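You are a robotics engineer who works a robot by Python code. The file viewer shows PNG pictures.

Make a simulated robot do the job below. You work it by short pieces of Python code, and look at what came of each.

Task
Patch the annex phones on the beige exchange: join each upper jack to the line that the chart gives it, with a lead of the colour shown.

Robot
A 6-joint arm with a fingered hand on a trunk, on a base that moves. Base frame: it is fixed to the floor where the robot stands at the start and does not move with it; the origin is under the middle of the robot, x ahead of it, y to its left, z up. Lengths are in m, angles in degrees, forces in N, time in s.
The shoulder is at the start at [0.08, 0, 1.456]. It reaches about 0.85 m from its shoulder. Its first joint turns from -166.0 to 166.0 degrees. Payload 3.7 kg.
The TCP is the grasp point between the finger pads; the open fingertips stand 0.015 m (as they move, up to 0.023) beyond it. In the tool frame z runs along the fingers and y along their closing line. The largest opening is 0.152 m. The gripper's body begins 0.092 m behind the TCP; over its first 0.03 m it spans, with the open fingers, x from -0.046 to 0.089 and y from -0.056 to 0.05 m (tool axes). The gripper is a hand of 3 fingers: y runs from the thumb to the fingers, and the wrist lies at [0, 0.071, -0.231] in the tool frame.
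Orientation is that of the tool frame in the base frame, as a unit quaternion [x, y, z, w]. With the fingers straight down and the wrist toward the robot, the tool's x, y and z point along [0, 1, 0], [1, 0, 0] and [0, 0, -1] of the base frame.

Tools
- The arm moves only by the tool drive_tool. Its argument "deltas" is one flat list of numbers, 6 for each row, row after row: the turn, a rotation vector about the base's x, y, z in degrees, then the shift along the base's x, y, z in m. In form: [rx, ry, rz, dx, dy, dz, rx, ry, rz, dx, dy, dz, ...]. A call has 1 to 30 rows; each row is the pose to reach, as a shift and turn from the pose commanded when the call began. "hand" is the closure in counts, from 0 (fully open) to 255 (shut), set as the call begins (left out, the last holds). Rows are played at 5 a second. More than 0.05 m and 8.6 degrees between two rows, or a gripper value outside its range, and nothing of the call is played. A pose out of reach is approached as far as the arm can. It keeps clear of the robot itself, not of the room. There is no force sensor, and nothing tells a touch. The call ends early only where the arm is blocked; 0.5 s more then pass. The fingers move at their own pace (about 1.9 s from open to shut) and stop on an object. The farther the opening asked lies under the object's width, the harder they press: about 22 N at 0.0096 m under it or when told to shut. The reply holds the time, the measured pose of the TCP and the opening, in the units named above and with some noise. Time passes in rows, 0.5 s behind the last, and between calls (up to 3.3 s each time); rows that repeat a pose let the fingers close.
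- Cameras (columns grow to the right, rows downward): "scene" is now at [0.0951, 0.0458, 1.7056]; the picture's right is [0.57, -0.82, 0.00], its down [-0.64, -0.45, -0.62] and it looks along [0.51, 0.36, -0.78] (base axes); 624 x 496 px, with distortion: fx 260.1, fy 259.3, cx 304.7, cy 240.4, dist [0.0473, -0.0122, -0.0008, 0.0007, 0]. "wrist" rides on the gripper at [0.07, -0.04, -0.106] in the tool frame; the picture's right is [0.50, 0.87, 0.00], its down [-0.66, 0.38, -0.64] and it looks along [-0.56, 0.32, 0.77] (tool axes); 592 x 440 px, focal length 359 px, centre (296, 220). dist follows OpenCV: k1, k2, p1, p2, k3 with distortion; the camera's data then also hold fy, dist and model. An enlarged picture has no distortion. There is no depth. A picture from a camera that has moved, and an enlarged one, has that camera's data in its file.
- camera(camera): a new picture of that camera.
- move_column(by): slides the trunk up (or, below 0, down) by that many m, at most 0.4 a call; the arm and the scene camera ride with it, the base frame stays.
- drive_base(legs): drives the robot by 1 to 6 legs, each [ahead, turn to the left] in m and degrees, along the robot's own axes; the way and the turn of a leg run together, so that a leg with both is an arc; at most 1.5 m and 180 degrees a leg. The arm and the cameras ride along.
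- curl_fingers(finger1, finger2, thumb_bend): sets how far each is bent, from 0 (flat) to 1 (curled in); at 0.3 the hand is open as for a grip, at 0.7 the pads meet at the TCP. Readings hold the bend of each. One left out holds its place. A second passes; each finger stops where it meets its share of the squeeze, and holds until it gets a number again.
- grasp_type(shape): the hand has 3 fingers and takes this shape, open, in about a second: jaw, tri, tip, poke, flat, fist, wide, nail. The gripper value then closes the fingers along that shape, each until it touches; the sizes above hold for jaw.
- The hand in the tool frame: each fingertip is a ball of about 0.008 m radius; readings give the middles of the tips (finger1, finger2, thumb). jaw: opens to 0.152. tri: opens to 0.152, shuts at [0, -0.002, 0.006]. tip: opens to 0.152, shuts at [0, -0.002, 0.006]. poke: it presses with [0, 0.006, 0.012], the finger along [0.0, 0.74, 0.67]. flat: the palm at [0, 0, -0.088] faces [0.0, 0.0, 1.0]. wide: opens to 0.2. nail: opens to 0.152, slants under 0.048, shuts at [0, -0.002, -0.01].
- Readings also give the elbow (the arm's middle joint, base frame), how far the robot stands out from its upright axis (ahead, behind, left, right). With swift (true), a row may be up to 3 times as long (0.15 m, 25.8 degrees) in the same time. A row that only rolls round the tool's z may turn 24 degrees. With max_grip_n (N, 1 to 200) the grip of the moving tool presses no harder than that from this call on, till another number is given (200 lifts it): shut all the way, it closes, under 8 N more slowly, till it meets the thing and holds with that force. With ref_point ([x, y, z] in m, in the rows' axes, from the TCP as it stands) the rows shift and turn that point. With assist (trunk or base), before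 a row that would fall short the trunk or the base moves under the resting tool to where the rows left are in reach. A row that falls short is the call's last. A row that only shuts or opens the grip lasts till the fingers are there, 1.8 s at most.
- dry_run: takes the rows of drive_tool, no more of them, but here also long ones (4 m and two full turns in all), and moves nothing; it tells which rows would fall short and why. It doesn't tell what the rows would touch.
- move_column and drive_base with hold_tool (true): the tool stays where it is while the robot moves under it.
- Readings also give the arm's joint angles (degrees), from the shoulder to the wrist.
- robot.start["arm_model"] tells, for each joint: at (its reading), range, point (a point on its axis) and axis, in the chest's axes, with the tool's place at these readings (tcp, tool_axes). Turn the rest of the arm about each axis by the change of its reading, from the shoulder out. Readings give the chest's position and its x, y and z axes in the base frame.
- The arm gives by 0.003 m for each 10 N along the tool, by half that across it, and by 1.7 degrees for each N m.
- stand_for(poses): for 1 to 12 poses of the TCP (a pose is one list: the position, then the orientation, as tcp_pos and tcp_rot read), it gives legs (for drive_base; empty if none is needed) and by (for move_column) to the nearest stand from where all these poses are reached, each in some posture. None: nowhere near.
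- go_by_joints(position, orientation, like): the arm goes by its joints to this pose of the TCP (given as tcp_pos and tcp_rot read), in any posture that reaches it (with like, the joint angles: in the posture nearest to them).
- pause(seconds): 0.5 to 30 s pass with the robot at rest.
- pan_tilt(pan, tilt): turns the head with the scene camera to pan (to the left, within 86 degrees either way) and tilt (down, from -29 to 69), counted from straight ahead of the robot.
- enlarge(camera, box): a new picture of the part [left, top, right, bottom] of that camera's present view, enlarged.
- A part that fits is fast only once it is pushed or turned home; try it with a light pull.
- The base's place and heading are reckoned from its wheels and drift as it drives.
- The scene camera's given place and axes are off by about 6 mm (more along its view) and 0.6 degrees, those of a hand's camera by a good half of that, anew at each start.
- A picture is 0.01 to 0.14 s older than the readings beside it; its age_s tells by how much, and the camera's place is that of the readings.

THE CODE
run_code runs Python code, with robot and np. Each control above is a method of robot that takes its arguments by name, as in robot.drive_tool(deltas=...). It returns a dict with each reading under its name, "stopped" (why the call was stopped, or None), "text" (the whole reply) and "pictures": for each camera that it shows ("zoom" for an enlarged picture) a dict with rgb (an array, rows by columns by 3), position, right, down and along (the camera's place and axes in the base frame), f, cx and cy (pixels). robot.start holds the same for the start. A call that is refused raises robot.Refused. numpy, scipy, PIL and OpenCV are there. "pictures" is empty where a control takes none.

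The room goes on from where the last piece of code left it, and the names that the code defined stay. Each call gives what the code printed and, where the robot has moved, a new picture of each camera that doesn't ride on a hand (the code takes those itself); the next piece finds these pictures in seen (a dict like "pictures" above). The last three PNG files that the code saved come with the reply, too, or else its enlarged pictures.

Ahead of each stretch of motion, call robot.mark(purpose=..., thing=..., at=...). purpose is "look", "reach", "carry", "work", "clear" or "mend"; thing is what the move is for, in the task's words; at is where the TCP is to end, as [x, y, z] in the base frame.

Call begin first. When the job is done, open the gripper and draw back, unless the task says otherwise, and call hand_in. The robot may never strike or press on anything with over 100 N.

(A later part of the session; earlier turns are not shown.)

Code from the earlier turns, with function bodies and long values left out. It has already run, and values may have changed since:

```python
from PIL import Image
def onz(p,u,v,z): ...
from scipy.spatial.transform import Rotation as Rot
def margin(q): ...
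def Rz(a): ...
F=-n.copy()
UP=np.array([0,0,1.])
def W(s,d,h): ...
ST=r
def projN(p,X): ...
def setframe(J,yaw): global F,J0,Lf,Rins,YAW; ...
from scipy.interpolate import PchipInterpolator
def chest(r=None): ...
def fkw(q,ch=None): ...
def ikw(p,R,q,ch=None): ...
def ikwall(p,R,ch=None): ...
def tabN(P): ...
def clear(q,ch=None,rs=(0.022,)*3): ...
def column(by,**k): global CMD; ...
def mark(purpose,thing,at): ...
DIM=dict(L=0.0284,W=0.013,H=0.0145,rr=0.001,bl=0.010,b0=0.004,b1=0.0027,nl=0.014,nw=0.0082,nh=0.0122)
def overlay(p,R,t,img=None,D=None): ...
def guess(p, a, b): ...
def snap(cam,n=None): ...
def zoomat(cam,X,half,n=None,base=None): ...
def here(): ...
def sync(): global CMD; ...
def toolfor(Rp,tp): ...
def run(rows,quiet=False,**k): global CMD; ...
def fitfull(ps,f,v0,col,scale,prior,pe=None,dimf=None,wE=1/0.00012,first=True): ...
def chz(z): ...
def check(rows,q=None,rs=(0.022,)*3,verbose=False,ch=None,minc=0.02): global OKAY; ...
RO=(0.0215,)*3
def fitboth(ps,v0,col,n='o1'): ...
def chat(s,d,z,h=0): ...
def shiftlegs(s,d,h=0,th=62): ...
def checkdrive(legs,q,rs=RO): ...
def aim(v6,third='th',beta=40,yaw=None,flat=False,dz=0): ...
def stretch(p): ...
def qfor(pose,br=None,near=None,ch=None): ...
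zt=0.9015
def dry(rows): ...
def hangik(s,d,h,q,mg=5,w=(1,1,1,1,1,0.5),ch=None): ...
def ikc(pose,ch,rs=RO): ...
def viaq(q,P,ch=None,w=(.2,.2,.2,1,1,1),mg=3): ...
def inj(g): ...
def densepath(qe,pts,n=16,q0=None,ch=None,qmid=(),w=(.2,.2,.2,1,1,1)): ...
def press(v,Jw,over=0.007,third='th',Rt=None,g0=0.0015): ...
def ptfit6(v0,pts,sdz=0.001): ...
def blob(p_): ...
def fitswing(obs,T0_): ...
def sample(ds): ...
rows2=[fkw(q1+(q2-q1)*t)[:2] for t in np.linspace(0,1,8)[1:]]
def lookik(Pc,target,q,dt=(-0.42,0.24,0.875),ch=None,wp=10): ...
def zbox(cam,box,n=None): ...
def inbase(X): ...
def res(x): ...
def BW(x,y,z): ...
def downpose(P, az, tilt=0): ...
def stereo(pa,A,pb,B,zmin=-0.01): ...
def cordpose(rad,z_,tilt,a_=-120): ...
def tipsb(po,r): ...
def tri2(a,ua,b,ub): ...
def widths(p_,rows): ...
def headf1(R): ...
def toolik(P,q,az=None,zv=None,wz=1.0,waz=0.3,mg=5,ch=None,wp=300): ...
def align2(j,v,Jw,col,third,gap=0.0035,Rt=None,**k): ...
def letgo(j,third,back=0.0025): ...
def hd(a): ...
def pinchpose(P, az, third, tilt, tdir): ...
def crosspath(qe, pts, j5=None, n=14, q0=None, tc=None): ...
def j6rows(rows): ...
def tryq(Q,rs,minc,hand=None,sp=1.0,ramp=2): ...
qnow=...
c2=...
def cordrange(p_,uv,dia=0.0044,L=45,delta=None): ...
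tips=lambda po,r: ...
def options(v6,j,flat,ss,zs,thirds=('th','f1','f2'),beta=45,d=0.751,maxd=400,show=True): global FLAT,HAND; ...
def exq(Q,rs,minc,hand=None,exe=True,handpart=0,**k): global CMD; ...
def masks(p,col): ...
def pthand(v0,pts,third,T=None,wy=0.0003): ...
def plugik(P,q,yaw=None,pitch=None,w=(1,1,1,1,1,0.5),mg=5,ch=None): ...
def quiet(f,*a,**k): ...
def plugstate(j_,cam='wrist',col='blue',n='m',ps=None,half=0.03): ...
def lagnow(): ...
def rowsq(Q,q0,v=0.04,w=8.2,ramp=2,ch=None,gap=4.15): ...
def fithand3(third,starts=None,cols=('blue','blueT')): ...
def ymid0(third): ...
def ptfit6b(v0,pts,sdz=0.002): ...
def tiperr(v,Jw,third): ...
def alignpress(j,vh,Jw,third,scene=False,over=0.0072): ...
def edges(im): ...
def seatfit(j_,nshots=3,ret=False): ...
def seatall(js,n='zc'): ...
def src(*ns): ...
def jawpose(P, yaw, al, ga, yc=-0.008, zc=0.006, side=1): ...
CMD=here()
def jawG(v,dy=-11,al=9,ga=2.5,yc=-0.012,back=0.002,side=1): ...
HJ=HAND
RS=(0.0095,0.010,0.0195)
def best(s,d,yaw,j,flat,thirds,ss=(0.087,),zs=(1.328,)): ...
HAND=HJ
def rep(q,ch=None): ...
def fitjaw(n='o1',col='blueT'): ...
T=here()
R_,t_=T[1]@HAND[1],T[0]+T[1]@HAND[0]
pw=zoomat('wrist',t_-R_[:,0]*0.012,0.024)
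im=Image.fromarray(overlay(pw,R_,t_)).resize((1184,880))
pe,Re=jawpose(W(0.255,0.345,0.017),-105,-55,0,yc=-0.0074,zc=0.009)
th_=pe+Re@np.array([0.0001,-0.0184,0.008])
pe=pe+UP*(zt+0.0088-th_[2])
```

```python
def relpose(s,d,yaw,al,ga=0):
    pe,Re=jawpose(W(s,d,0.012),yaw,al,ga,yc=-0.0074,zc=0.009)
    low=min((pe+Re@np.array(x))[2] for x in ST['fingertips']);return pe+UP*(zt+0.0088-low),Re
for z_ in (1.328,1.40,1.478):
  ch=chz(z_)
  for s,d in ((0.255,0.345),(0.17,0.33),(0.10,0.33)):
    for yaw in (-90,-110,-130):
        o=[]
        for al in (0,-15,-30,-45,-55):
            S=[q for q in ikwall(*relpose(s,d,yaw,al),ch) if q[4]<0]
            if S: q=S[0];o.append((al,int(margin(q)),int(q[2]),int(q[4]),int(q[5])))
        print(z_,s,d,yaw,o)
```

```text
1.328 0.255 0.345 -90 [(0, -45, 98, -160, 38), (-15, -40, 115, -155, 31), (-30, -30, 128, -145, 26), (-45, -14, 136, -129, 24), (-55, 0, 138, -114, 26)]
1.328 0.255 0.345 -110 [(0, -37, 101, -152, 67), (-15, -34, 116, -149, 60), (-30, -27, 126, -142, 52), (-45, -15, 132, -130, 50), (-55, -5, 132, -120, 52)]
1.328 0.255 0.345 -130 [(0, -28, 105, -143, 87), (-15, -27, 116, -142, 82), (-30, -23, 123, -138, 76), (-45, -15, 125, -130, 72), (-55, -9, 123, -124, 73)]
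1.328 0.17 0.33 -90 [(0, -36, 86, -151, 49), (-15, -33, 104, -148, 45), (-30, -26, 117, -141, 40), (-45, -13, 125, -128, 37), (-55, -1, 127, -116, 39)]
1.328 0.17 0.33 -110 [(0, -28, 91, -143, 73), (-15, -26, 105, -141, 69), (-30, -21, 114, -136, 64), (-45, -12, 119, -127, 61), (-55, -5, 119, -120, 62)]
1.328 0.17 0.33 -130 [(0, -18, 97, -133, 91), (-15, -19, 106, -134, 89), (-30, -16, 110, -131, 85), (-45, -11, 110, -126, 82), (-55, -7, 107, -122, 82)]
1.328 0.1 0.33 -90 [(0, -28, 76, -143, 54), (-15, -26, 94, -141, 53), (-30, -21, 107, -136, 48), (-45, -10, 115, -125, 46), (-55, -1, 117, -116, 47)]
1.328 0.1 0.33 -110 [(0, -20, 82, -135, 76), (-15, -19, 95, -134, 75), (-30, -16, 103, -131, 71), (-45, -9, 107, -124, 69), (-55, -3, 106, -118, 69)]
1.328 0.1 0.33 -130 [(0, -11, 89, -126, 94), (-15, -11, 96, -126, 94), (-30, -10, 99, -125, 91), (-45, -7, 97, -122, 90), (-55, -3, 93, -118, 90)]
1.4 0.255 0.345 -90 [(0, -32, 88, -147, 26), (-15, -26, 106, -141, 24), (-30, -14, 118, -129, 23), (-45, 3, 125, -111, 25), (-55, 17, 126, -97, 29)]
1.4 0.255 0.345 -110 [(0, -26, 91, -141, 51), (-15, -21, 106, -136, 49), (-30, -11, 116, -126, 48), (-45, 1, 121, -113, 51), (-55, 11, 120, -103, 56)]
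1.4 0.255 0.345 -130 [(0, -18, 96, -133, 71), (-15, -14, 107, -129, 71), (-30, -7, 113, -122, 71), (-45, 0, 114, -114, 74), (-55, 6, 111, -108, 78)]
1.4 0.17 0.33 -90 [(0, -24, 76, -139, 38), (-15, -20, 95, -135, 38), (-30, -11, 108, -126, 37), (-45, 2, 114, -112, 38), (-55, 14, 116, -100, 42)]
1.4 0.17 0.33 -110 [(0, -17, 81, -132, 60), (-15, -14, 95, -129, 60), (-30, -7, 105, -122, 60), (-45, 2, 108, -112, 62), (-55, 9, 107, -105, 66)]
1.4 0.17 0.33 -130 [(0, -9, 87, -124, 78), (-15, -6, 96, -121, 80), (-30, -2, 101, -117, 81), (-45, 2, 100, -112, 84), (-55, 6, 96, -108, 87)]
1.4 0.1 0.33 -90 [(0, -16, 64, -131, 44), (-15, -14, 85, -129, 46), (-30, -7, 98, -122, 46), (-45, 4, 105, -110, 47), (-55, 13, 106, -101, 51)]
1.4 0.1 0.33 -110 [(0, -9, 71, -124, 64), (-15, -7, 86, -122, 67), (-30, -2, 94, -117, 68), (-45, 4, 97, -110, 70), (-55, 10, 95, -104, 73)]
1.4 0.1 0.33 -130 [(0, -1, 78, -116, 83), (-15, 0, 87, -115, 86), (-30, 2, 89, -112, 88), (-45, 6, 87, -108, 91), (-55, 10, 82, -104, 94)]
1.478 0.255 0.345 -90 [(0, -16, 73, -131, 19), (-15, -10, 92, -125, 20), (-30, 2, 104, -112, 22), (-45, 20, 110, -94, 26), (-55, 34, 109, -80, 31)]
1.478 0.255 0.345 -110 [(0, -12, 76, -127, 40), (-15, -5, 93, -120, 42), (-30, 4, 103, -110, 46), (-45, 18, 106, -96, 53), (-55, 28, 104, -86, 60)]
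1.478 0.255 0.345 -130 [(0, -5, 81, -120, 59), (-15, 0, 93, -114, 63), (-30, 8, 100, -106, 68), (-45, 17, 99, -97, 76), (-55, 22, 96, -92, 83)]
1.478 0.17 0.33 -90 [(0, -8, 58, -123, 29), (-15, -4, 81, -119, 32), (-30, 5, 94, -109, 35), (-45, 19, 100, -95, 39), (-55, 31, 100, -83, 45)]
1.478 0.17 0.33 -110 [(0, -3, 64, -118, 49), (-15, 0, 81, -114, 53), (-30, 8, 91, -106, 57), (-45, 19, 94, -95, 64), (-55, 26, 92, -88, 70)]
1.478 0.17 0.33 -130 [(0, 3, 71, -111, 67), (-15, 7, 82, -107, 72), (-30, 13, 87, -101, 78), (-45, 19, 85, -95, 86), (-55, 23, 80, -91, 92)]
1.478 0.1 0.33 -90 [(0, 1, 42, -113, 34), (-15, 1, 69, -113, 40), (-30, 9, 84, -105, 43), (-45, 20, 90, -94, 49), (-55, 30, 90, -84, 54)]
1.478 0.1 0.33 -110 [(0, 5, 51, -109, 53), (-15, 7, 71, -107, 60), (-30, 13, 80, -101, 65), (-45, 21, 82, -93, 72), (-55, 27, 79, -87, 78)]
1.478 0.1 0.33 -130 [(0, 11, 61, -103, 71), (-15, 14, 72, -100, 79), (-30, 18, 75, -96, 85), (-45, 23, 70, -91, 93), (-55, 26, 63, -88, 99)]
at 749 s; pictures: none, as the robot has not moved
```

```python
ch=chz(1.476)
pE=relpose(0.195,0.33,-118,-22);print(ikc(pE,ch));qE=qfor(pE,-1,near=np.array([-15,0,120,0,-100,50.]),ch=ch);rep(qE,ch)
q0=ikw(*CMD,qnow())[0];rep(q0,ch)
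c1=hangik(0.36,0.13,0.23,np.array([-3,60,110,0,-75,145.]),w=(.1,.1,.1,2,1,1),ch=ch)
c2=hangik(0.12,0.17,0.16,np.array([-25,60,110,0,-82,115.]),w=(.1,.1,.1,2,1,1),ch=ch)
c3=hangik(-0.155,0.22,0.035,np.array([-50,60,110,0,-85,85.]),w=(.1,.1,.1,2,1,1),ch=ch)
A0=np.array([-0.155,0.22]);E0=tabN(pE[0])[:2];D_=np.linalg.norm(E0-A0);u_=(E0-A0)/D_;print(D_)
LQ=[]
for t,h_,X in ((0.15,0.435,0.085),(0.35,0.34,0.16),(0.55,0.24,0.23),(0.75,0.135,0.30),(0.92,0.05,0.352)):
    LQ.append(viaq(c3+(qE-c3)*t,W(*(A0+u_*X),h_),ch,w=(.05,.05,.05,1,1,1)))
LQ.append(qE)
for q in [c3]+LQ: rep(q,ch)
rows1,_=rowsq([c1,c2,c3],q0,v=0.045,ramp=6.75,ch=ch);rows2,qr2=rowsq(LQ,c3,v=0.034,ramp=3,ch=ch);print(len(rows1),len(rows2),min(margin(q) for q in qr2))
```

```text
[[-30, 11, 90, 16, -111, 61]]
[ -30   11   90   16 -111   61] tcp [0.197 0.327 0.023] hang [ 0.14  0.3  -0.45] tilt 22 yaw -119 pitch -2 elb [0.31 0.58 0.25] wr [0.19 0.35 0.26] {'table': 0.001}
[  1  61 120   0 -68 160] tcp [0.424 0.085 0.707] hang [0.49 0.08 0.27] tilt 75 yaw 81 pitch 18 elb [0.38 0.35 0.44] wr [0.38 0.32 0.7 ] {}
q [-14.  50. 136.  -0. -75. 145.] hang [0.36 0.13 0.23] plug [0.294 0.13  0.654] yaw 90 pitch 32 elbow [0.3  0.39 0.38] wrist [0.3  0.38 0.65]
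q [-40.  41. 135.  -0. -82. 115.] hang [0.12 0.17 0.16] plug [0.091 0.19  0.559] yaw 125 pitch 63 elbow [0.21 0.47 0.34] wrist [0.17 0.43 0.6 ]
q [-59.  43. 104.   0. -85.  85.] hang [-0.155  0.22   0.035] plug [-0.12   0.237  0.436] yaw -116 pitch 60 elbow [0.14 0.52 0.35] wrist [-0.    0.43  0.55]
0.3675338484070945
[-59  43 104   0 -85  85] tcp [-0.117  0.24   0.454] hang [-0.16  0.22  0.04] tilt 72 yaw -116 pitch 60 elb [0.14 0.52 0.35] wr [-0.    0.43  0.55] {}
[-56  37 113   2 -89  81] tcp [-0.074  0.245  0.435] hang [-0.11  0.23  0.02] tilt 73 yaw -112 pitch 59 elb [0.17 0.53 0.32] wr [0.04 0.43 0.53] {}
[-52  22 123   6 -94  76] tcp [-0.002  0.267  0.34 ] hang [-0.05  0.25 -0.09] tilt 67 yaw -111 pitch 49 elb [0.24 0.56 0.27] wr [0.1  0.44 0.47] {}
[-46  12 123   9 -99  72] tcp [0.065 0.287 0.24 ] hang [ 0.01  0.26 -0.2 ] tilt 56 yaw -113 pitch 35 elb [0.29 0.59 0.25] wr [0.14 0.44 0.41] {}
[ -40    6  115   12 -104   67] tcp [0.132 0.307 0.135] hang [ 0.07  0.28 -0.32] tilt 42 yaw -116 pitch 18 elb [0.31 0.61 0.24] wr [0.17 0.42 0.35] {}
[ -33    8   99   15 -109   63] tcp [0.182 0.322 0.05 ] hang [ 0.12  0.29 -0.42] tilt 28 yaw -119 pitch 3 elb [0.32 0.59 0.24] wr [0.18 0.37 0.29] {'table': 0.027}
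[ -30   11   90   16 -111   61] tcp [0.197 0.327 0.023] hang [ 0.14  0.3  -0.45] tilt 22 yaw -119 pitch -2 elb [0.31 0.58 0.25] wr [0.19 0.35 0.26] {'table': 0.001}
22 20 4.190593884453321
at 749 s; pictures: none, as the robot has not moved
```

```python
pE=relpose(0.225,0.335,-124,-22);qE=qfor(pE,-1,near=np.array([-15,0,120,0,-100,50.]),ch=ch);rep(qE,ch)
c1=hangik(0.36,0.13,0.23,np.array([-3,60,110,0,-80,146.]),w=(.1,.1,.1,2,1,1),ch=ch)
c2=hangik(0.12,0.17,0.15,np.array([-25,60,110,0,-95,118.]),w=(.1,.1,.1,2,1,1),ch=ch)
c3=hangik(-0.155,0.22,0.03,np.array([-50,60,110,0,-105,88.]),w=(.1,.1,.1,2,1,1),ch=ch)
LQ=[hangik(*P,c3+(qE-c3)*t,w=(.1,.1,.1,2,1,1),ch=ch) for t,P in ((0.12,(-0.135,0.225,-0.02)),(0.3,(-0.07,0.243,-0.10)),(0.5,(0.015,0.265,-0.20)),(0.75,(0.105,0.288,-0.32)),(0.93,(0.158,0.298,-0.415)))]+[qE]
rows1,_=rowsq([c1,c2,c3],q0,v=0.045,ramp=6.75,ch=ch);rows2,qr2=rowsq(LQ,c3,v=0.034,ramp=3,ch=ch);print(len(rows1),len(rows2),min(margin(q) for q in qr2))
check(rows2,q=c3,rs=RS,ch=ch,minc=0.0);assert min(margin(q) for q in qr2)>2.5 and min(clear(q,ch,RS)['table'][0] for q in qr2)>-0.001
mark('carry','blue lead for 404 and L2',pE[0])
column(1.476-chest()[0][2]);CMD=here();print(chest()[0][2])
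exq([c1,c2,c3],RS,0.03,v=0.045,ramp=6.75)
zoomat('scene',W(-0.1,0.22,0.15),0.3,'z1');snap('wrist','z0');
```

```text
[ -26    8   94   16 -111   63] tcp [0.227 0.332 0.023] hang [ 0.17  0.3  -0.45] tilt 22 yaw -125 pitch -2 elb [0.32 0.59 0.24] wr [0.22 0.35 0.26] {'table': 0.001}
q [-13.  53. 136.  -0. -80. 146.] hang [0.36 0.13 0.23] plug [0.293 0.132 0.655] yaw 92 pitch 31 elbow [0.3  0.38 0.4 ] wrist [0.3  0.38 0.66]
q [-40.  46. 135.  -0. -95. 118.] hang [0.12 0.17 0.15] plug [0.094 0.2   0.551] yaw 139 pitch 60 elbow [0.19 0.45 0.36] wrist [0.17 0.43 0.63]
q [ -59.   54.   96.    0. -105.   88.] hang [-0.155  0.22   0.03 ] plug [-0.107  0.25   0.443] yaw -122 pitch 43 elbow [0.11 0.5  0.4 ] wrist [-0.03  0.42  0.61]
q [ -57.   47.  101.    2. -106.   85.] hang [-0.135  0.225 -0.02 ] plug [-0.083  0.254  0.396] yaw -119 pitch 41 elbow [0.13 0.51 0.37] wrist [-0.    0.41  0.57]
q [ -53.   32.  115.    5. -107.   81.] hang [-0.07   0.243 -0.1  ] plug [-0.015  0.271  0.318] yaw -117 pitch 38 elbow [0.2  0.54 0.3 ] wrist [0.06 0.43 0.5 ]
q [ -47.   16.  123.    8. -108.   76.] hang [ 0.015  0.265 -0.2  ] plug [0.076 0.296 0.227] yaw -117 pitch 29 elbow [0.27 0.58 0.26] wrist [0.13 0.44 0.43]
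q [ -37.    5.  119.   12. -110.   69.] hang [ 0.105  0.288 -0.32 ] plug [0.17  0.326 0.122] yaw -120 pitch 15 elbow [0.32 0.61 0.24] wrist [0.18 0.42 0.35]
q [ -29.    5.  104.   15. -110.   65.] hang [ 0.158  0.298 -0.415] plug [0.222 0.342 0.041] yaw -124 pitch 3 elbow [0.33 0.61 0.24] wrist [0.21 0.38 0.29]
23 20 3.8556719533229824
OK [] rows 20 ikerr 0.0000 margin 4 (19, 4) maxstep 6 q_end [ -26.    8.   94.   16. -111.   63.] {'table': (0.001, 'tip', 19)}
t 751.2 stop None tcp(s,d,h) [425.   85.9 706.4] err(s,d,h) [1.2 1.1 0.6] rot err [0.03 0.05 0.01] q [  1.4  61.2 120.3   0.1 -68.7 160.1] chest z 1.4752 w 0.0096 r [ 9.4  9.9 19.5] bend [0.69, 0.69, 0.67]
1.4752
OK [] rows 23 ikerr 0.0000 margin 10 (22, 4) maxstep 6 q_end [ -59.   54.   96.    0. -105.   88.] {}
parts [23]
t 756.3 stop None tcp(s,d,h) [-108.9  250.6  460.2] err(s,d,h) [0.4 0.4 0.2] rot err [ 0.07  0.25 -0.04] q [ -59.    54.5   96.     0.2 -105.2   88.2] chest z 1.4752 w 0.0096 r [ 9.4  9.9 19.5] bend [0.69, 0.69, 0.67]
sync [-0.9  0.3 -0.1] [ 0.05  0.29 -0.05]
at 757 s; pictures: scene, z1.png, z0.png
```

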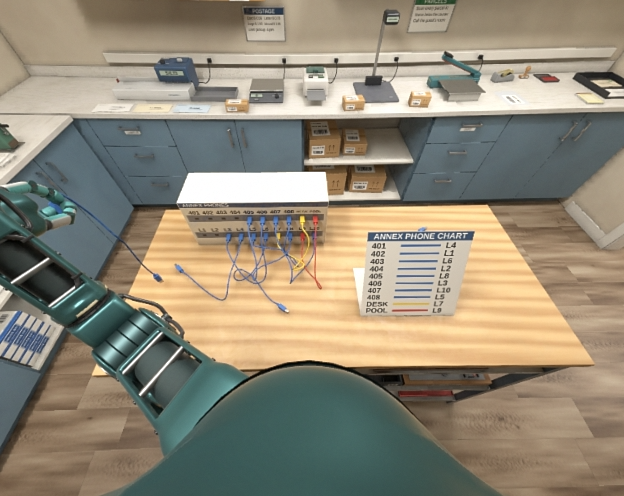

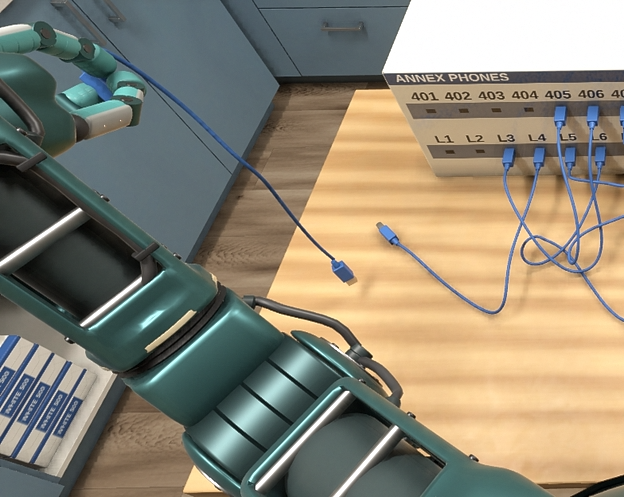

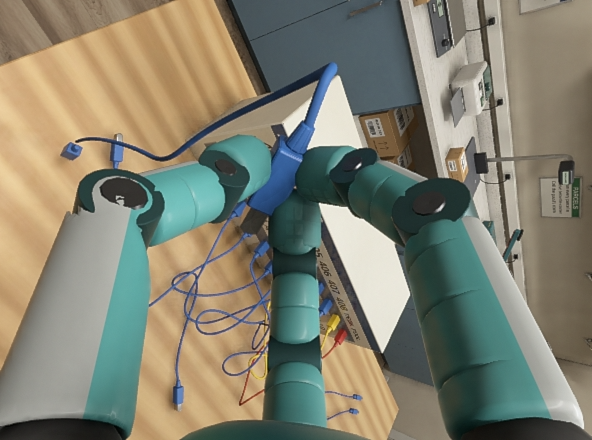

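```python
exq(LQ,RS,0.0,v=0.034,ramp=3)
zoomat('scene',W(0.0,0.25,0.0),0.28,'z1');vj=fitjaw('o1');snap('wrist','z0');print(lagnow())
```

```text
OK [] rows 20 ikerr 0.0000 margin 4 (19, 4) maxstep 6 q_end [ -26.    8.   94.   16. -111.   63.] {'table': (0.0, 'tip', 19)}
parts [20]
t 764.3 stop None tcp(s,d,h) [224.6 333.2  22.9] err(s,d,h) [-1.4  0.1  0.6] rot err [ 0.24 -0.01  0.31] q [ -26.6    8.4   93.9   16.5 -111.1   63.1] chest z 1.475 w 0.0105 r [10.6 10.3 19.5] bend [0.69, 0.69, 0.67]
sync [-2.7 -2.  -0.1] [ 0.01 -0.08  0.15]
moved in hand [-0.3  1.4 -0.7] [ 2.  -2.1  4.4] rms 0.36
[-0.3  0.4 -0.6]
at 766 s; pictures: scene, z1.png, o1.png, z0.png
```

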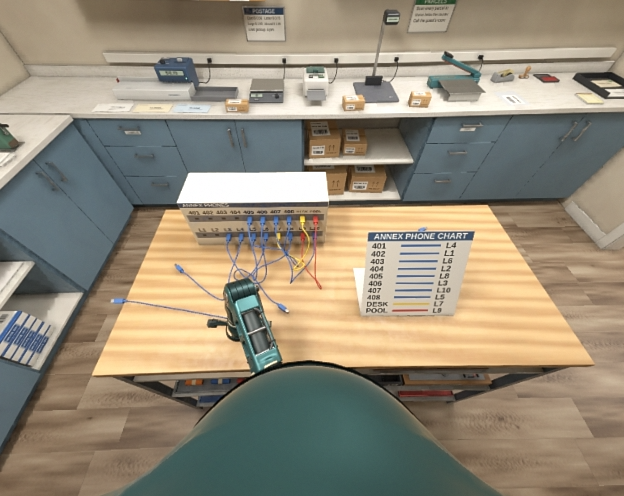

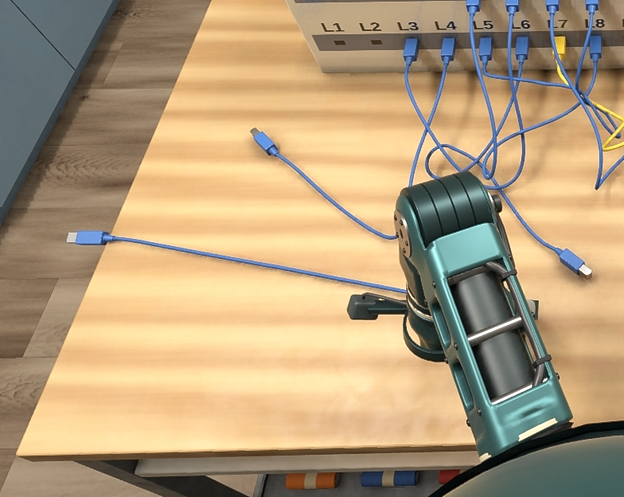

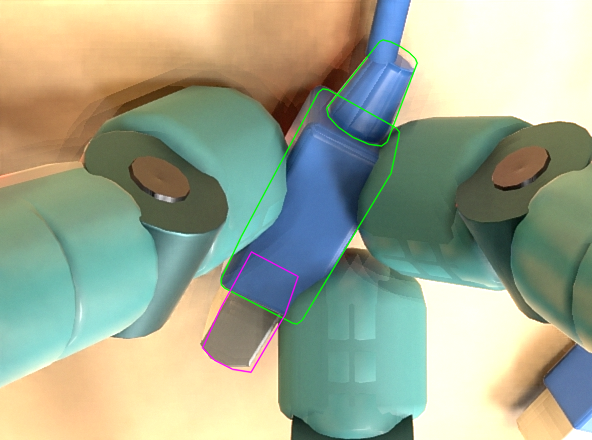

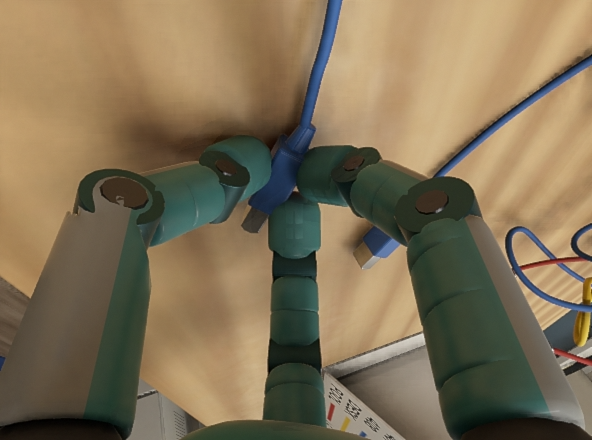

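```python
ch=chest();c_=[]
for al in (-22,-26,-30,-34):
    for yaw in (-105,-115,-125):
        po=relpose(0.325,0.355,yaw,al);q,e=ikw(*po,qnow());c_.append((al,yaw,int(margin(q)),q.round(0)))
for c in c_: print(c)
```

```text
(-22, -105, -6, array([  -9.,   -0.,  105.,    8., -121.,   25.]))
(-22, -115, -4, array([ -10.,    0.,  105.,   11., -120.,   37.]))
(-22, -125, -2, array([ -10.,    0.,  104.,   14., -117.,   48.]))
(-26, -105, -2, array([ -10.,   -3.,  108.,    6., -117.,   26.]))
(-26, -115, -1, array([ -11.,   -2.,  107.,    9., -116.,   37.]))
(-26, -125, 0, array([ -12.,   -2.,  106.,   11., -114.,   49.]))
(-30, -105, 1, array([ -12.,   -6.,  110.,    5., -113.,   26.]))
(-30, -115, 2, array([ -14.,   -5.,  109.,    6., -112.,   38.]))
(-30, -125, 4, array([ -15.,   -4.,  108.,    8., -111.,   50.]))
(-34, -105, 6, array([ -13.,   -8.,  112.,    3., -109.,   27.]))
(-34, -115, 6, array([ -16.,   -7.,  111.,    4., -108.,   40.]))
(-34, -125, 7, array([ -18.,   -6.,  109.,    5., -107.,   52.]))
at 766 s; pictures: none, as the robot has not moved
```

```python
po=relpose(0.325,0.355,-115,-32);q0=ikw(*CMD,qnow())[0];qe,e=ikw(*po,q0)
qm=viaq((q0+qe)/2,(CMD[0]+po[0])/2+UP*0.008,w=(.05,.05,.05,1,1,1));rep(qm);rep(qe)
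mark('carry','blue lead for 404 and L2',po[0]);exq([qm,qe],RS,0.0,v=0.022,ramp=2)
p=zoomat('scene',W(-0.13,0.23,0.0),0.07,'z0');zoomat('scene',W(0.05,0.25,0.0),0.3,'z1');
```

```text
[ -21   -1  107   11 -111   51] tcp [0.274 0.342 0.032] hang [ 0.22  0.31 -0.44] tilt 29 yaw -120 pitch 1 elb [0.35 0.64 0.23] wr [0.26 0.39 0.27] {'table': 0.009}
[ -15   -6  110    5 -110   39] tcp [0.326 0.354 0.027] hang [ 0.27  0.33 -0.45] tilt 32 yaw -116 pitch -2 elb [0.36 0.67 0.23] wr [0.3  0.41 0.26] {'table': 0.002}
OK [] rows 7 ikerr 0.0000 margin 4 (0, 4) maxstep 5 q_end [ -15.   -6.  110.    5. -110.   39.] {'table': (0.001, 'tip', 0)}
parts [7]
t 768.1 stop None tcp(s,d,h) [331.8 356.   27.7] err(s,d,h) [6.2 2.4 1. ] rot err [-0.01  0.23 -0.03] q [ -13.7   -6.4  110.6    5.2 -110.8   38.2] chest z 1.4746 w 0.01 r [ 9.1 10.4 19.5] bend [0.69, 0.69, 0.67]
sync [5.6 2.7 0.4] [-0.09  0.26 -0.01]
at 768 s; pictures: scene, z0.png, z1.png
```

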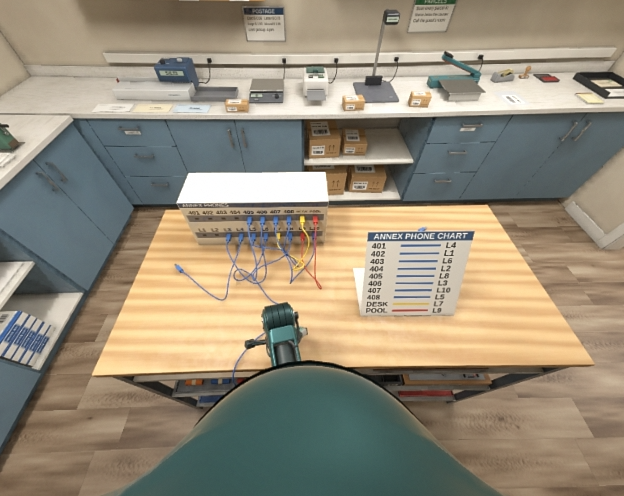

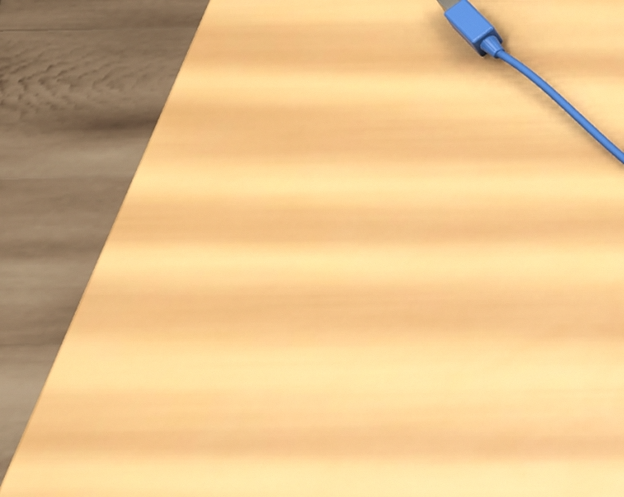

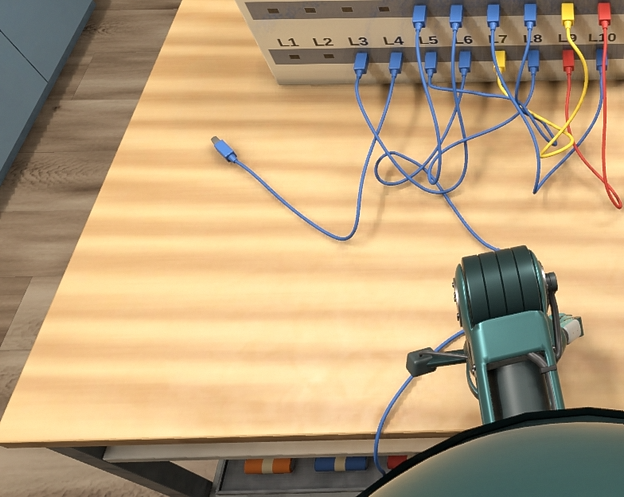

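```python
snap('wrist','z0');zoomat('scene',W(0.17,0.45,-0.05),0.12,'z1');vj=fitjaw('o1')
q0=ikw(*CMD,qnow())[0]
U1_=[hangik(*P,np.array(qq,float),w=(.1,.1,.1,2,1,1)) for P,qq in (((0.22,0.36,-0.37),[-25,0,115,5,-108,50]),((0.10,0.39,-0.22),[-40,10,120,3,-105,70]),((0.0,0.40,-0.06),[-55,30,120,0,-105,85]),((-0.05,0.39,0.05),[-60,45,110,0,-105,90]),((-0.10,0.26,0.04),[-58,50,100,0,-105,90]))]
for q in U1_: rep(q)
```

```text
moved in hand [ 0.3  1.3 -1.3] [ 1.7 -0.3  5.3] rms 0.33
q [ -28.  -15.  130.    5. -108.   50.] hang [ 0.22  0.36 -0.37] plug [0.291 0.391 0.083] yaw -114 pitch 6 elbow [0.38 0.72 0.23] wrist [0.27 0.49 0.31]
q [ -72.   -5.  142.  -18. -110.   96.] hang [ 0.1   0.39 -0.22] plug [0.156 0.43  0.208] yaw -125 pitch 28 elbow [0.35 0.66 0.23] wrist [0.16 0.59 0.4 ]
q [ -83.   21.  142.  -27. -110.  112.] hang [-0.    0.4  -0.06] plug [0.021 0.444 0.347] yaw -154 pitch 51 elbow [0.2  0.64 0.27] wrist [0.09 0.62 0.51]
q [ -79.   36.  142.  -17. -110.  110.] hang [-0.05  0.39  0.05] plug [-0.039  0.429  0.452] yaw -164 pitch 59 elbow [0.13 0.61 0.32] wrist [0.09 0.6  0.58]
q [ -60.   42.  120.   -0. -105.   90.] hang [-0.1   0.26  0.04] plug [-0.063  0.286  0.444] yaw -125 pitch 55 elbow [0.14 0.53 0.34] wrist [0.04 0.47 0.58]
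[ -28  -15  130    5 -108   50] tcp [0.28  0.387 0.096] hang [ 0.22  0.36 -0.37] tilt 42 yaw -114 pitch 6 elb [0.38 0.72 0.23] wr [0.27 0.49 0.31] {}
[ -72   -5  142  -18 -110   96] tcp [0.15  0.428 0.225] hang [ 0.1   0.39 -0.22] tilt 57 yaw -125 pitch 28 elb [0.35 0.66 0.23] wr [0.16 0.59 0.4 ] {}
[ -83   21  142  -27 -110  112] tcp [0.025 0.443 0.364] hang [-0.    0.4  -0.06] tilt 56 yaw -154 pitch 51 elb [0.2  0.64 0.27] wr [0.09 0.62 0.51] {}
[ -79   36  142  -17 -110  110] tcp [-0.032  0.428  0.468] hang [-0.05  0.39  0.05] tilt 61 yaw -164 pitch 59 elb [0.13 0.61 0.32] wr [0.09 0.6  0.58] {}
[ -60   42  120    0 -105   90] tcp [-0.062  0.287  0.462] hang [-0.1   0.26  0.04] tilt 65 yaw -125 pitch 55 elb [0.14 0.53 0.34] wr [0.04 0.47 0.58] {}
at 772 s; pictures: z0.png, z1.png, o1.png
```

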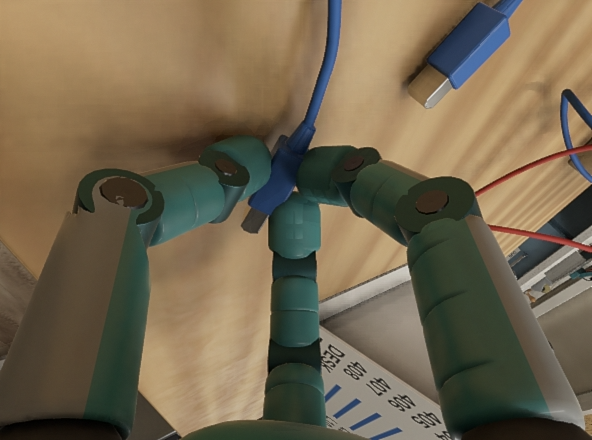

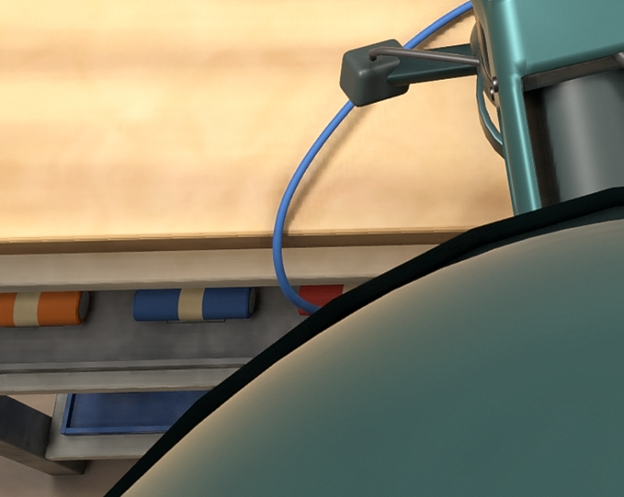

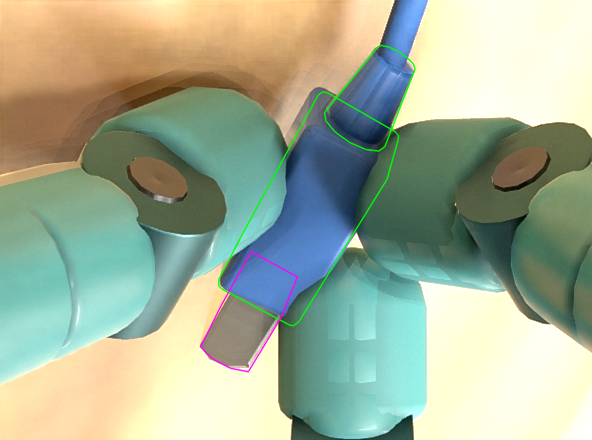

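```python
U1_=[hangik(*P,np.array(qq,float),w=(.1,.1,.1,2,1,1)) for P,qq in (((0.22,0.315,-0.38),[-25,0,115,5,-108,48]),((0.11,0.32,-0.23),[-40,10,120,3,-107,64]),((0.0,0.33,-0.08),[-55,30,120,0,-106,78]),((-0.06,0.315,0.025),[-60,45,110,0,-105,84]),((-0.10,0.25,0.035),[-58,50,100,0,-105,84]))]
mark('mend','blue lead for 404 and L2',fkw(U1_[-1])[0])
rows,qr=rowsq(U1_,q0,v=0.032,ramp=2);print(len(rows),max(q[2] for q in qr))
# slow over the last third, where the plug comes over the edge
qs=np.array([q0]+list(qr));f=PchipInterpolator(np.arange(len(qs)),qs);n=len(qr);sp_=np.r_[np.ones(int(n*0.6)),np.linspace(1,0.25,30-int(n*0.6))];u=np.cumsum(sp_)/sp_.sum()*n;print(np.diff(u).max())
rows=[tuple(fkw(f(x))[:2]) for x in u];check(rows,rs=RS,minc=0.0);assert OKAY and dry(rows);run(rows);sync()
zoomat('scene',W(-0.05,0.25,0.15),0.3,'z1');snap('wrist','z0');
```

```text
q [ -24.   -8.  122.    5. -108.   48.] hang [ 0.22   0.315 -0.38 ] plug [0.29  0.348 0.073] yaw -115 pitch 6 elbow [0.36 0.68 0.23] wrist [0.27 0.44 0.31]
q [ -44.   -4.  140.    3. -107.   64.] hang [ 0.11  0.32 -0.23] plug [0.176 0.344 0.201] yaw -110 pitch 25 elbow [0.35 0.66 0.23] wrist [0.21 0.5  0.39]
q [ -61.   16.  142.   -4. -110.   84.] hang [-0.    0.33 -0.08] plug [0.048 0.354 0.331] yaw -116 pitch 46 elbow [0.25 0.6  0.26] wrist [0.13 0.53 0.49]
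q [ -61.   30.  137.   -0. -105.   84.] hang [-0.06   0.315  0.025] plug [-0.023  0.33   0.427] yaw -112 pitch 59 elbow [0.18 0.56 0.29] wrist [0.1  0.51 0.54]
q [ -58.   42.  118.   -0. -105.   84.] hang [-0.1    0.25   0.035] plug [-0.058  0.271  0.441] yaw -117 pitch 53 elbow [0.15 0.52 0.34] wrist [0.05 0.46 0.58]
22 141.98412213169323
0.931216931216932
OK [] rows 30 ikerr 0.0000 margin 4 (0, 4) maxstep 5 q_end [ -58.   42.  118.   -0. -105.   84.] {'table': (0.008, 'tip', 0)}
t 778.8 stop None tcp(s,d,h) [-59.6 270.7 457.1] err(s,d,h) [-2.1 -1.9 -1.1] rot err [ 0.14 -0.4   0.16] q [ -58.    41.7  117.9    0.1 -104.1   83.7] chest z 1.4746 w 0.01 r [10.3 10.4 19.5] bend [0.69, 0.69, 0.67]
sync [-2.7 -1.3 -1. ] [ 0.09 -0.31  0.21]
at 779 s; pictures: scene, z1.png, z0.png
```

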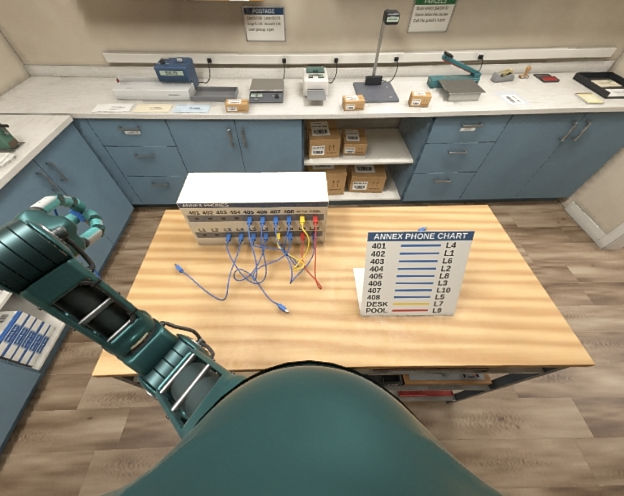

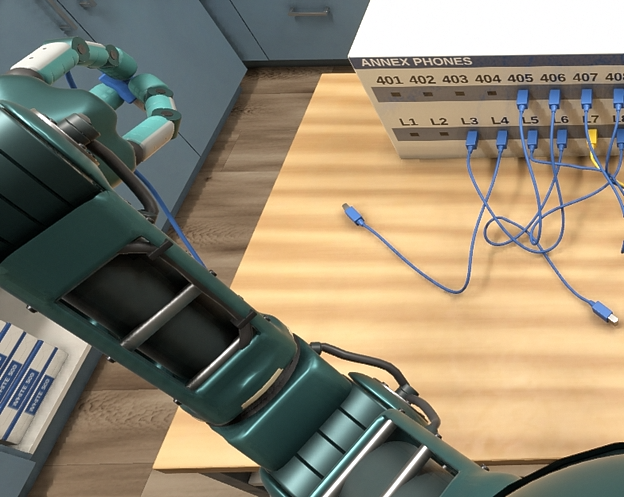

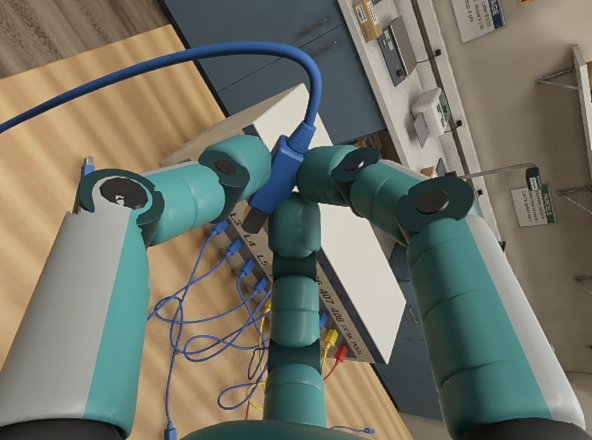

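```python
ps_=zoomat('scene',W(-0.05,0.28,0.15),0.3,'z1');pw=snap('wrist','z0')
for P in ((-0.1,0.25,0.035),(-0.1,0.35,0.035),(-0.06,0.44,0.0)): print(P,np.round(projN(pw,W(*P))),np.round(projN(ps_,W(*P))))
```

```text
(-0.1, 0.25, 0.035) [-20. 225.] [313. 268.]
(-0.1, 0.35, 0.035) [-135.  293.] [288. 341.]
(-0.06, 0.44, 0.0) [-229.  408.] [308. 423.]
at 782 s; pictures: z1.png, z0.png
```

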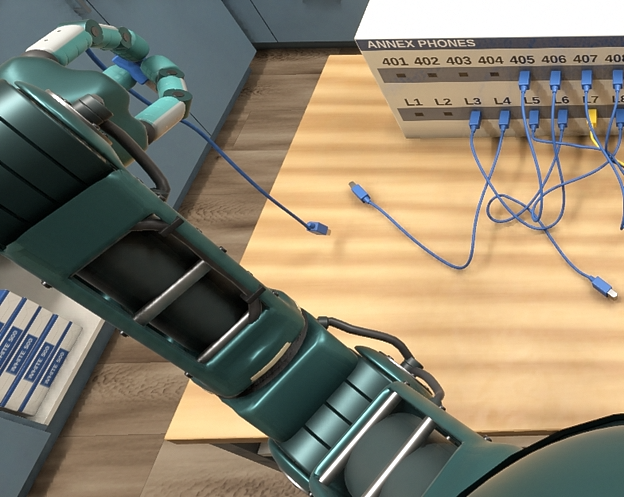

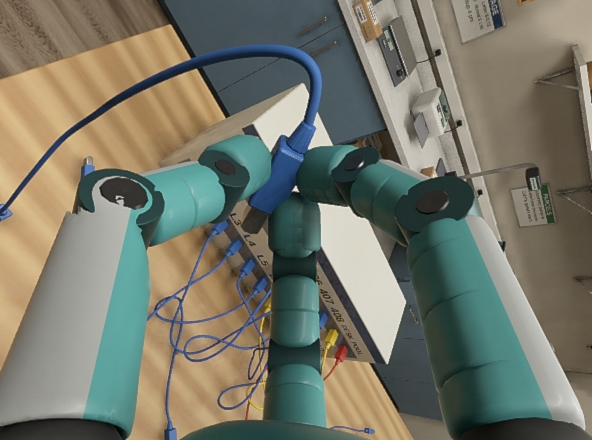

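```python
print(tri2(ps_,(320,230),pw,(2,213)))
ps2=zoomat('scene',W(-0.05,0.28,0.15),0.3,'z1');pw2=snap('wrist','z0')
q0=ikw(*CMD,qnow())[0];pE=relpose(0.325,0.35,-115,-31);qE=qfor(pE,-1,near=qe);rep(qE)
LQ=[hangik(*P,q0+(qE-q0)*t,w=(.1,.1,.1,2,1,1)) for t,P in ((0.1,(-0.075,0.255,-0.015)),(0.28,(0.005,0.27,-0.09)),(0.5,(0.10,0.285,-0.19)),(0.75,(0.195,0.305,-0.31)),(0.93,(0.25,0.32,-0.41)))]+[qE]
qr=exq(LQ,RS,0.0,v=0.034,ramp=3,exe=False)
```

```text
(array([0.6637, 0.7245, 0.967 ]), np.float64(0.027770193811021852))
[ -14   -5  109    6 -111   39] tcp [0.326 0.348 0.026] hang [ 0.27  0.32 -0.45] tilt 31 yaw -116 pitch -2 elb [0.36 0.66 0.23] wr [0.3  0.4  0.26] {'table': 0.002}
q [ -56.   34.  123.    1. -105.   79.] hang [-0.075  0.255 -0.015] plug [-0.027  0.274  0.394] yaw -111 pitch 49 elbow [0.18 0.54 0.31] wrist [0.07 0.46 0.53]
q [ -51.   18.  135.    2. -106.   71.] hang [ 0.005  0.27  -0.09 ] plug [0.06  0.287 0.325] yaw -107 pitch 42 elbow [0.25 0.57 0.26] wrist [0.14 0.47 0.47]
q [ -41.    2.  139.    3. -108.   61.] hang [ 0.1    0.285 -0.19 ] plug [0.165 0.307 0.238] yaw -108 pitch 29 elbow [0.33 0.63 0.23] wrist [0.21 0.48 0.42]
q [ -28.   -7.  132.    4. -110.   50.] hang [ 0.195  0.305 -0.31 ] plug [0.265 0.335 0.135] yaw -113 pitch 12 elbow [0.36 0.67 0.23] wrist [0.26 0.46 0.35]
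q [ -18.   -8.  118.    5. -110.   42.] hang [ 0.25  0.32 -0.41] plug [0.32  0.354 0.048] yaw -116 pitch 2 elbow [0.36 0.68 0.23] wrist [0.29 0.43 0.29]
OK [] rows 21 ikerr 0.0000 margin 4 (20, 4) maxstep 5 q_end [ -14.   -5.  109.    6. -111.   39.] {'table': (0.002, 'tip', 20)}
parts [21]
at 786 s; pictures: z1.png, z0.png
```

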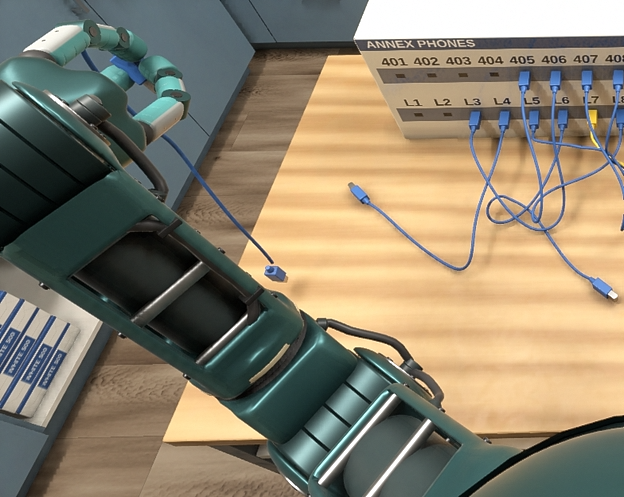

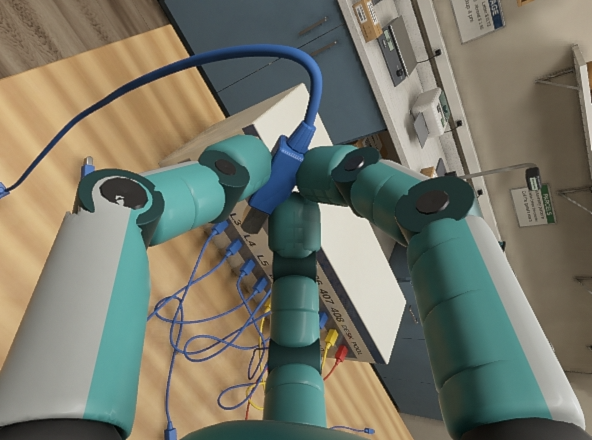

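```python
mark('carry','blue lead for 404 and L2',pE[0]);exq(LQ,RS,0.0,v=0.034,ramp=3)
zoomat('scene',W(0.05,0.25,0.0),0.3,'z1');snap('wrist','z0');print(lagnow())
```

```text
OK [] rows 21 ikerr 0.0000 margin 4 (20, 4) maxstep 5 q_end [ -14.   -5.  109.    6. -111.   39.] {'table': (0.002, 'tip', 20)}
parts [21]
t 790.8 stop None tcp(s,d,h) [329.  349.5  27.2] err(s,d,h) [3.3 1.  0.7] rot err [-0.25 -0.11 -0.12] q [ -13.9   -4.7  109.     5.5 -111.5   38.8] chest z 1.4761 w 0.0101 r [10.3 10.4 19.5] bend [0.69, 0.69, 0.67]
sync [3.4 1.1 0.8] [-0.35 -0.1  -0.28]
[0. 0. 0.]
at 791 s; pictures: scene, z1.png, z0.png
```

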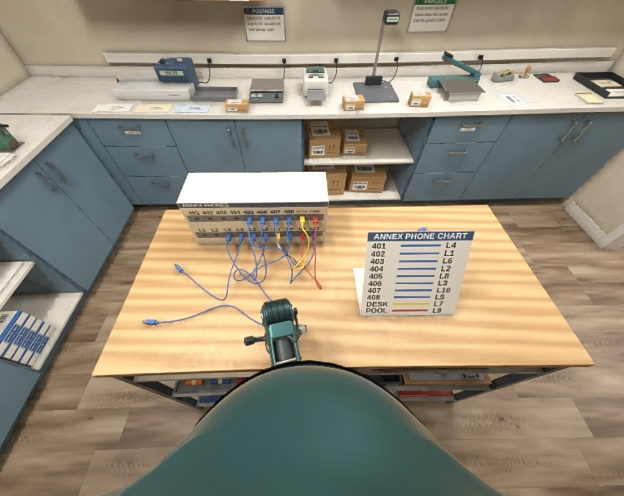

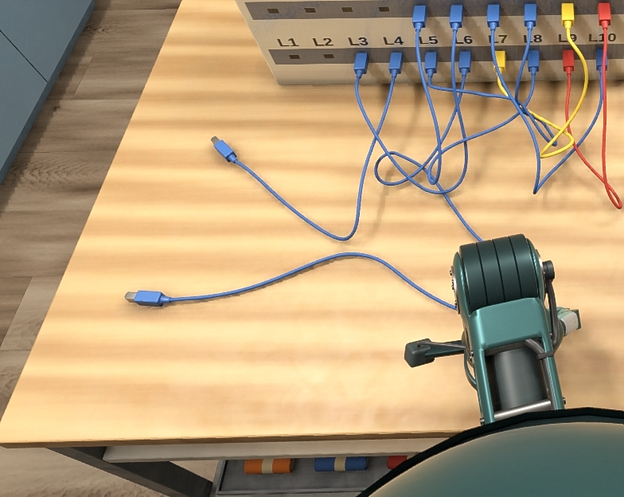

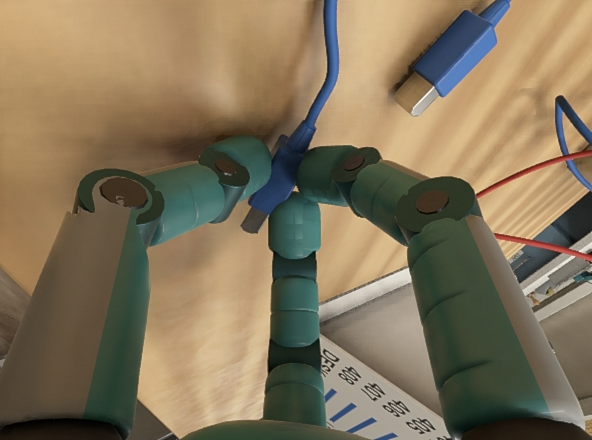

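```python
p=zoomat('scene',W(-0.135,0.305,0.0),0.04,'z0')
v0=np.r_[W(-0.135,0.305,0.0075),YAW+90,0,0]
pz=zoomat('scene',W(0.05,0.25,0.0),0.3);X=onz(pz,149,297,zt+0.0075);print(tabN(X));v0[:3]=X
p=zoomat('scene',X,0.035);r_=fitboth([p],v0[[0,1,3]] if False else guess(p,projN(p,X-hd(90)*0.02),projN(p,X+hd(90)*0.025)),'blueT');print(r_)
```

```text
[-0.1153  0.3074  0.0075]
edge [-114.1  308.5] yaw 84.5 rms 0.278
flat [-115.6  307.2] yaw 81.0 rms 0.449
[array([ 0.5752,  0.7306, 93.4896]), array([ 0.5763,  0.7324, 89.9682])]
at 791 s; pictures: z0.png, o1.png
```

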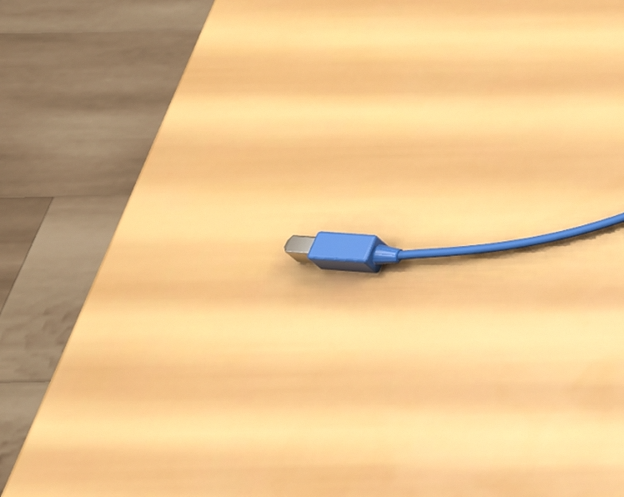

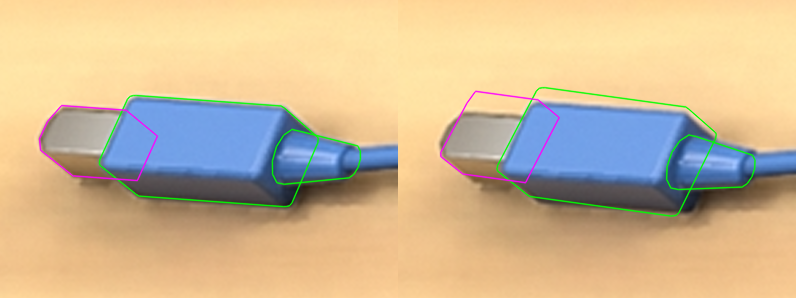

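```python
vL=np.r_[r_[0][:2],zt+0.0075,r_[0][2],0,0]
options(vL,(0,2),False,(0.06,0.087,0.11),(1.30,1.328,1.36),('th',),beta=45);print()
options(vL,(0,1),False,(0.06,0.087,0.11),(1.328,),('th',),beta=45);print()
vU=np.r_[W(0.33,0.348,0.0075),YAW-112,0,0]
options(vU,(1,4),False,(0.087,),(1.328,),('f1',),beta=43);vUf=vU.copy();vUf[5]=-90;options(vUf,(1,4),True,(0.087,),(1.328,),('f1',),beta=43);HAND=HJ
```

```text
th 0.06 1.3 [  7   9 103  86 -94 112] [-17  22  68  91  18  -1] dsum -108 229
th 0.06 1.328 [  7   8  98  86 -93 106] [-17  23  60  70  19  21] dsum -100 213
th 0.06 1.36 [  7   8  92  85 -93  99] [-17  26  48  50  24  42] dsum -92 208
th 0.087 1.3 [  3   9 104  84 -89 112] [-20  24  65  88  22   2] dsum -106 224
th 0.087 1.328 [  3   8  99  84 -89 107] [-20  25  57  71  23  21] dsum -99 211
th 0.11 1.3 [ -1   9 104  83 -86 113] [-23  26  62  85  24   5] dsum -105 220
th 0.11 1.328 [ -1   8  99  83 -85 107] [-23  27  53  70  26  22] dsum -98 209

th 0.06 1.328 [  7   8  98  86 -93 106] [-23  27  54  70  25  22] dsum -99 218
th 0.087 1.328 [  3   8  99  84 -89 107] [-26  30  49  69  29  24] dsum -98 216

f1 0.087 1.328 [ 14  10 112 -25 -88 137] [-16  36  72 -54 -90  31] dsum -135 137
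f1 0.087 1.328 [ 14  10 112 -25 -88 137] [  14   43   87   41 -106   50] dsum -20 169
at 791 s; pictures: none, as the robot has not moved
```

```python
FLAT=False;chL=chat(0.087,0.751,1.328);gL=aim(vL,'th',45);qL=qfor(gL,-1,near=np.array([3,8,99,84,-89,107.]),ch=chL)
qT,e=ikw(gL[0]+UP*0.14-gL[1][:,2]*0.02+F*0.04,gL[1],qL,chL);print(qT.round(0),e);rep(qT)
q0=ikw(*CMD,qnow())[0];qa=ikw(CMD[0]-CMD[1][:,2]*0.012+UP*0.006,CMD[1],q0)[0];qb=viaq(qa+(qT-qa)*0.05,CMD[0]-CMD[1][:,2]*0.02+UP*0.04)
Q=[qa,qb]+densepath(qT,[(0.29,0.33,0.17)],n=10,q0=qb)
qr=exq(Q,RO,0.0,exe=False,v=0.035,ramp=2.5);print(min(margin(q) for q in qr))
legs=shiftlegs(0.087,0.751,th=66);checkdrive(legs,qT)
```

```text
[  5.  24. 111.  86. -93. 135.] 4.347975896516521e-09
[  5  24 111  86 -93 135] tcp [0.191 0.259 0.323] hang [ 0.19  0.19 -0.14] tilt 45 yaw 174 pitch -2 elb [0.38 0.5  0.28] wr [0.4  0.29 0.44] {}
OK [] rows 19 ikerr 0.0000 margin 0 (1, 4) maxstep 9 q_end [  5.  24. 111.  86. -93. 135.] {'table': (0.008, 'tip', 0)}
parts [19]
0.49898804845214784
[[-0.07, -63.9], [-0.224, 0.0], [-0.05, 66.0], [0.181, 0.0]] {'table': (0.233, 'elbow'), 'exch': (0.234, 'fing'), 'chart': (0.127, 'fing'), 'plugs': (0.235, 'fing')}
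at 791 s; pictures: none, as the robot has not moved
```

```python
qa=viaq(q0,CMD[0]-CMD[1][:,2]*0.012+UP*0.006,w=(.05,.05,.05,1,3,1));qb=viaq(qa+(qT-qa)*0.05,CMD[0]-CMD[1][:,2]*0.02+UP*0.04,w=(.05,.05,.05,1,3,1))
Q=[qa,qb]+densepath(qT,[(0.29,0.33,0.17)],n=10,q0=qb)
rows,qr=rowsq(Q,q0,v=0.035,ramp=2.5);rows=[CMD]+rows;check(rows,rs=RO,minc=0.0);assert OKAY and dry(rows)
mark('clear','blue lead for 404 and L2',rows[-1][0]);run(rows,hand=205);sync()
zoomat('scene',W(0.1,0.28,0.0),0.3,'z1');checkdrive(legs,qnow())
```

```text
OK [] rows 20 ikerr 0.0000 margin 4 (1, 4) maxstep 8 q_end [  5.  24. 111.  86. -93. 135.] {'table': (0.002, 'tip', 0)}
t 796.1 stop None tcp(s,d,h) [187.7 257.9 322.4] err(s,d,h) [-3.7 -1.2 -0.3] rot err [ 0.18 -0.    0.07] q [  4.2  24.  110.6  85.7 -92.5 134.7] chest z 1.4761 w 0.0291 r [22.9 22.9 22.6] bend [0.62, 0.62, 0.62]
sync [-5.7  0.1  0.5] [ 0.23  0.05 -0.05]
[[-0.07, -63.9], [-0.224, 0.0], [-0.05, 66.0], [0.181, 0.0]] {'table': (0.233, 'elbow'), 'exch': (0.233, 'fing'), 'chart': (0.127, 'fing'), 'plugs': (0.234, 'fing')}
at 796 s; pictures: scene, z1.png
```

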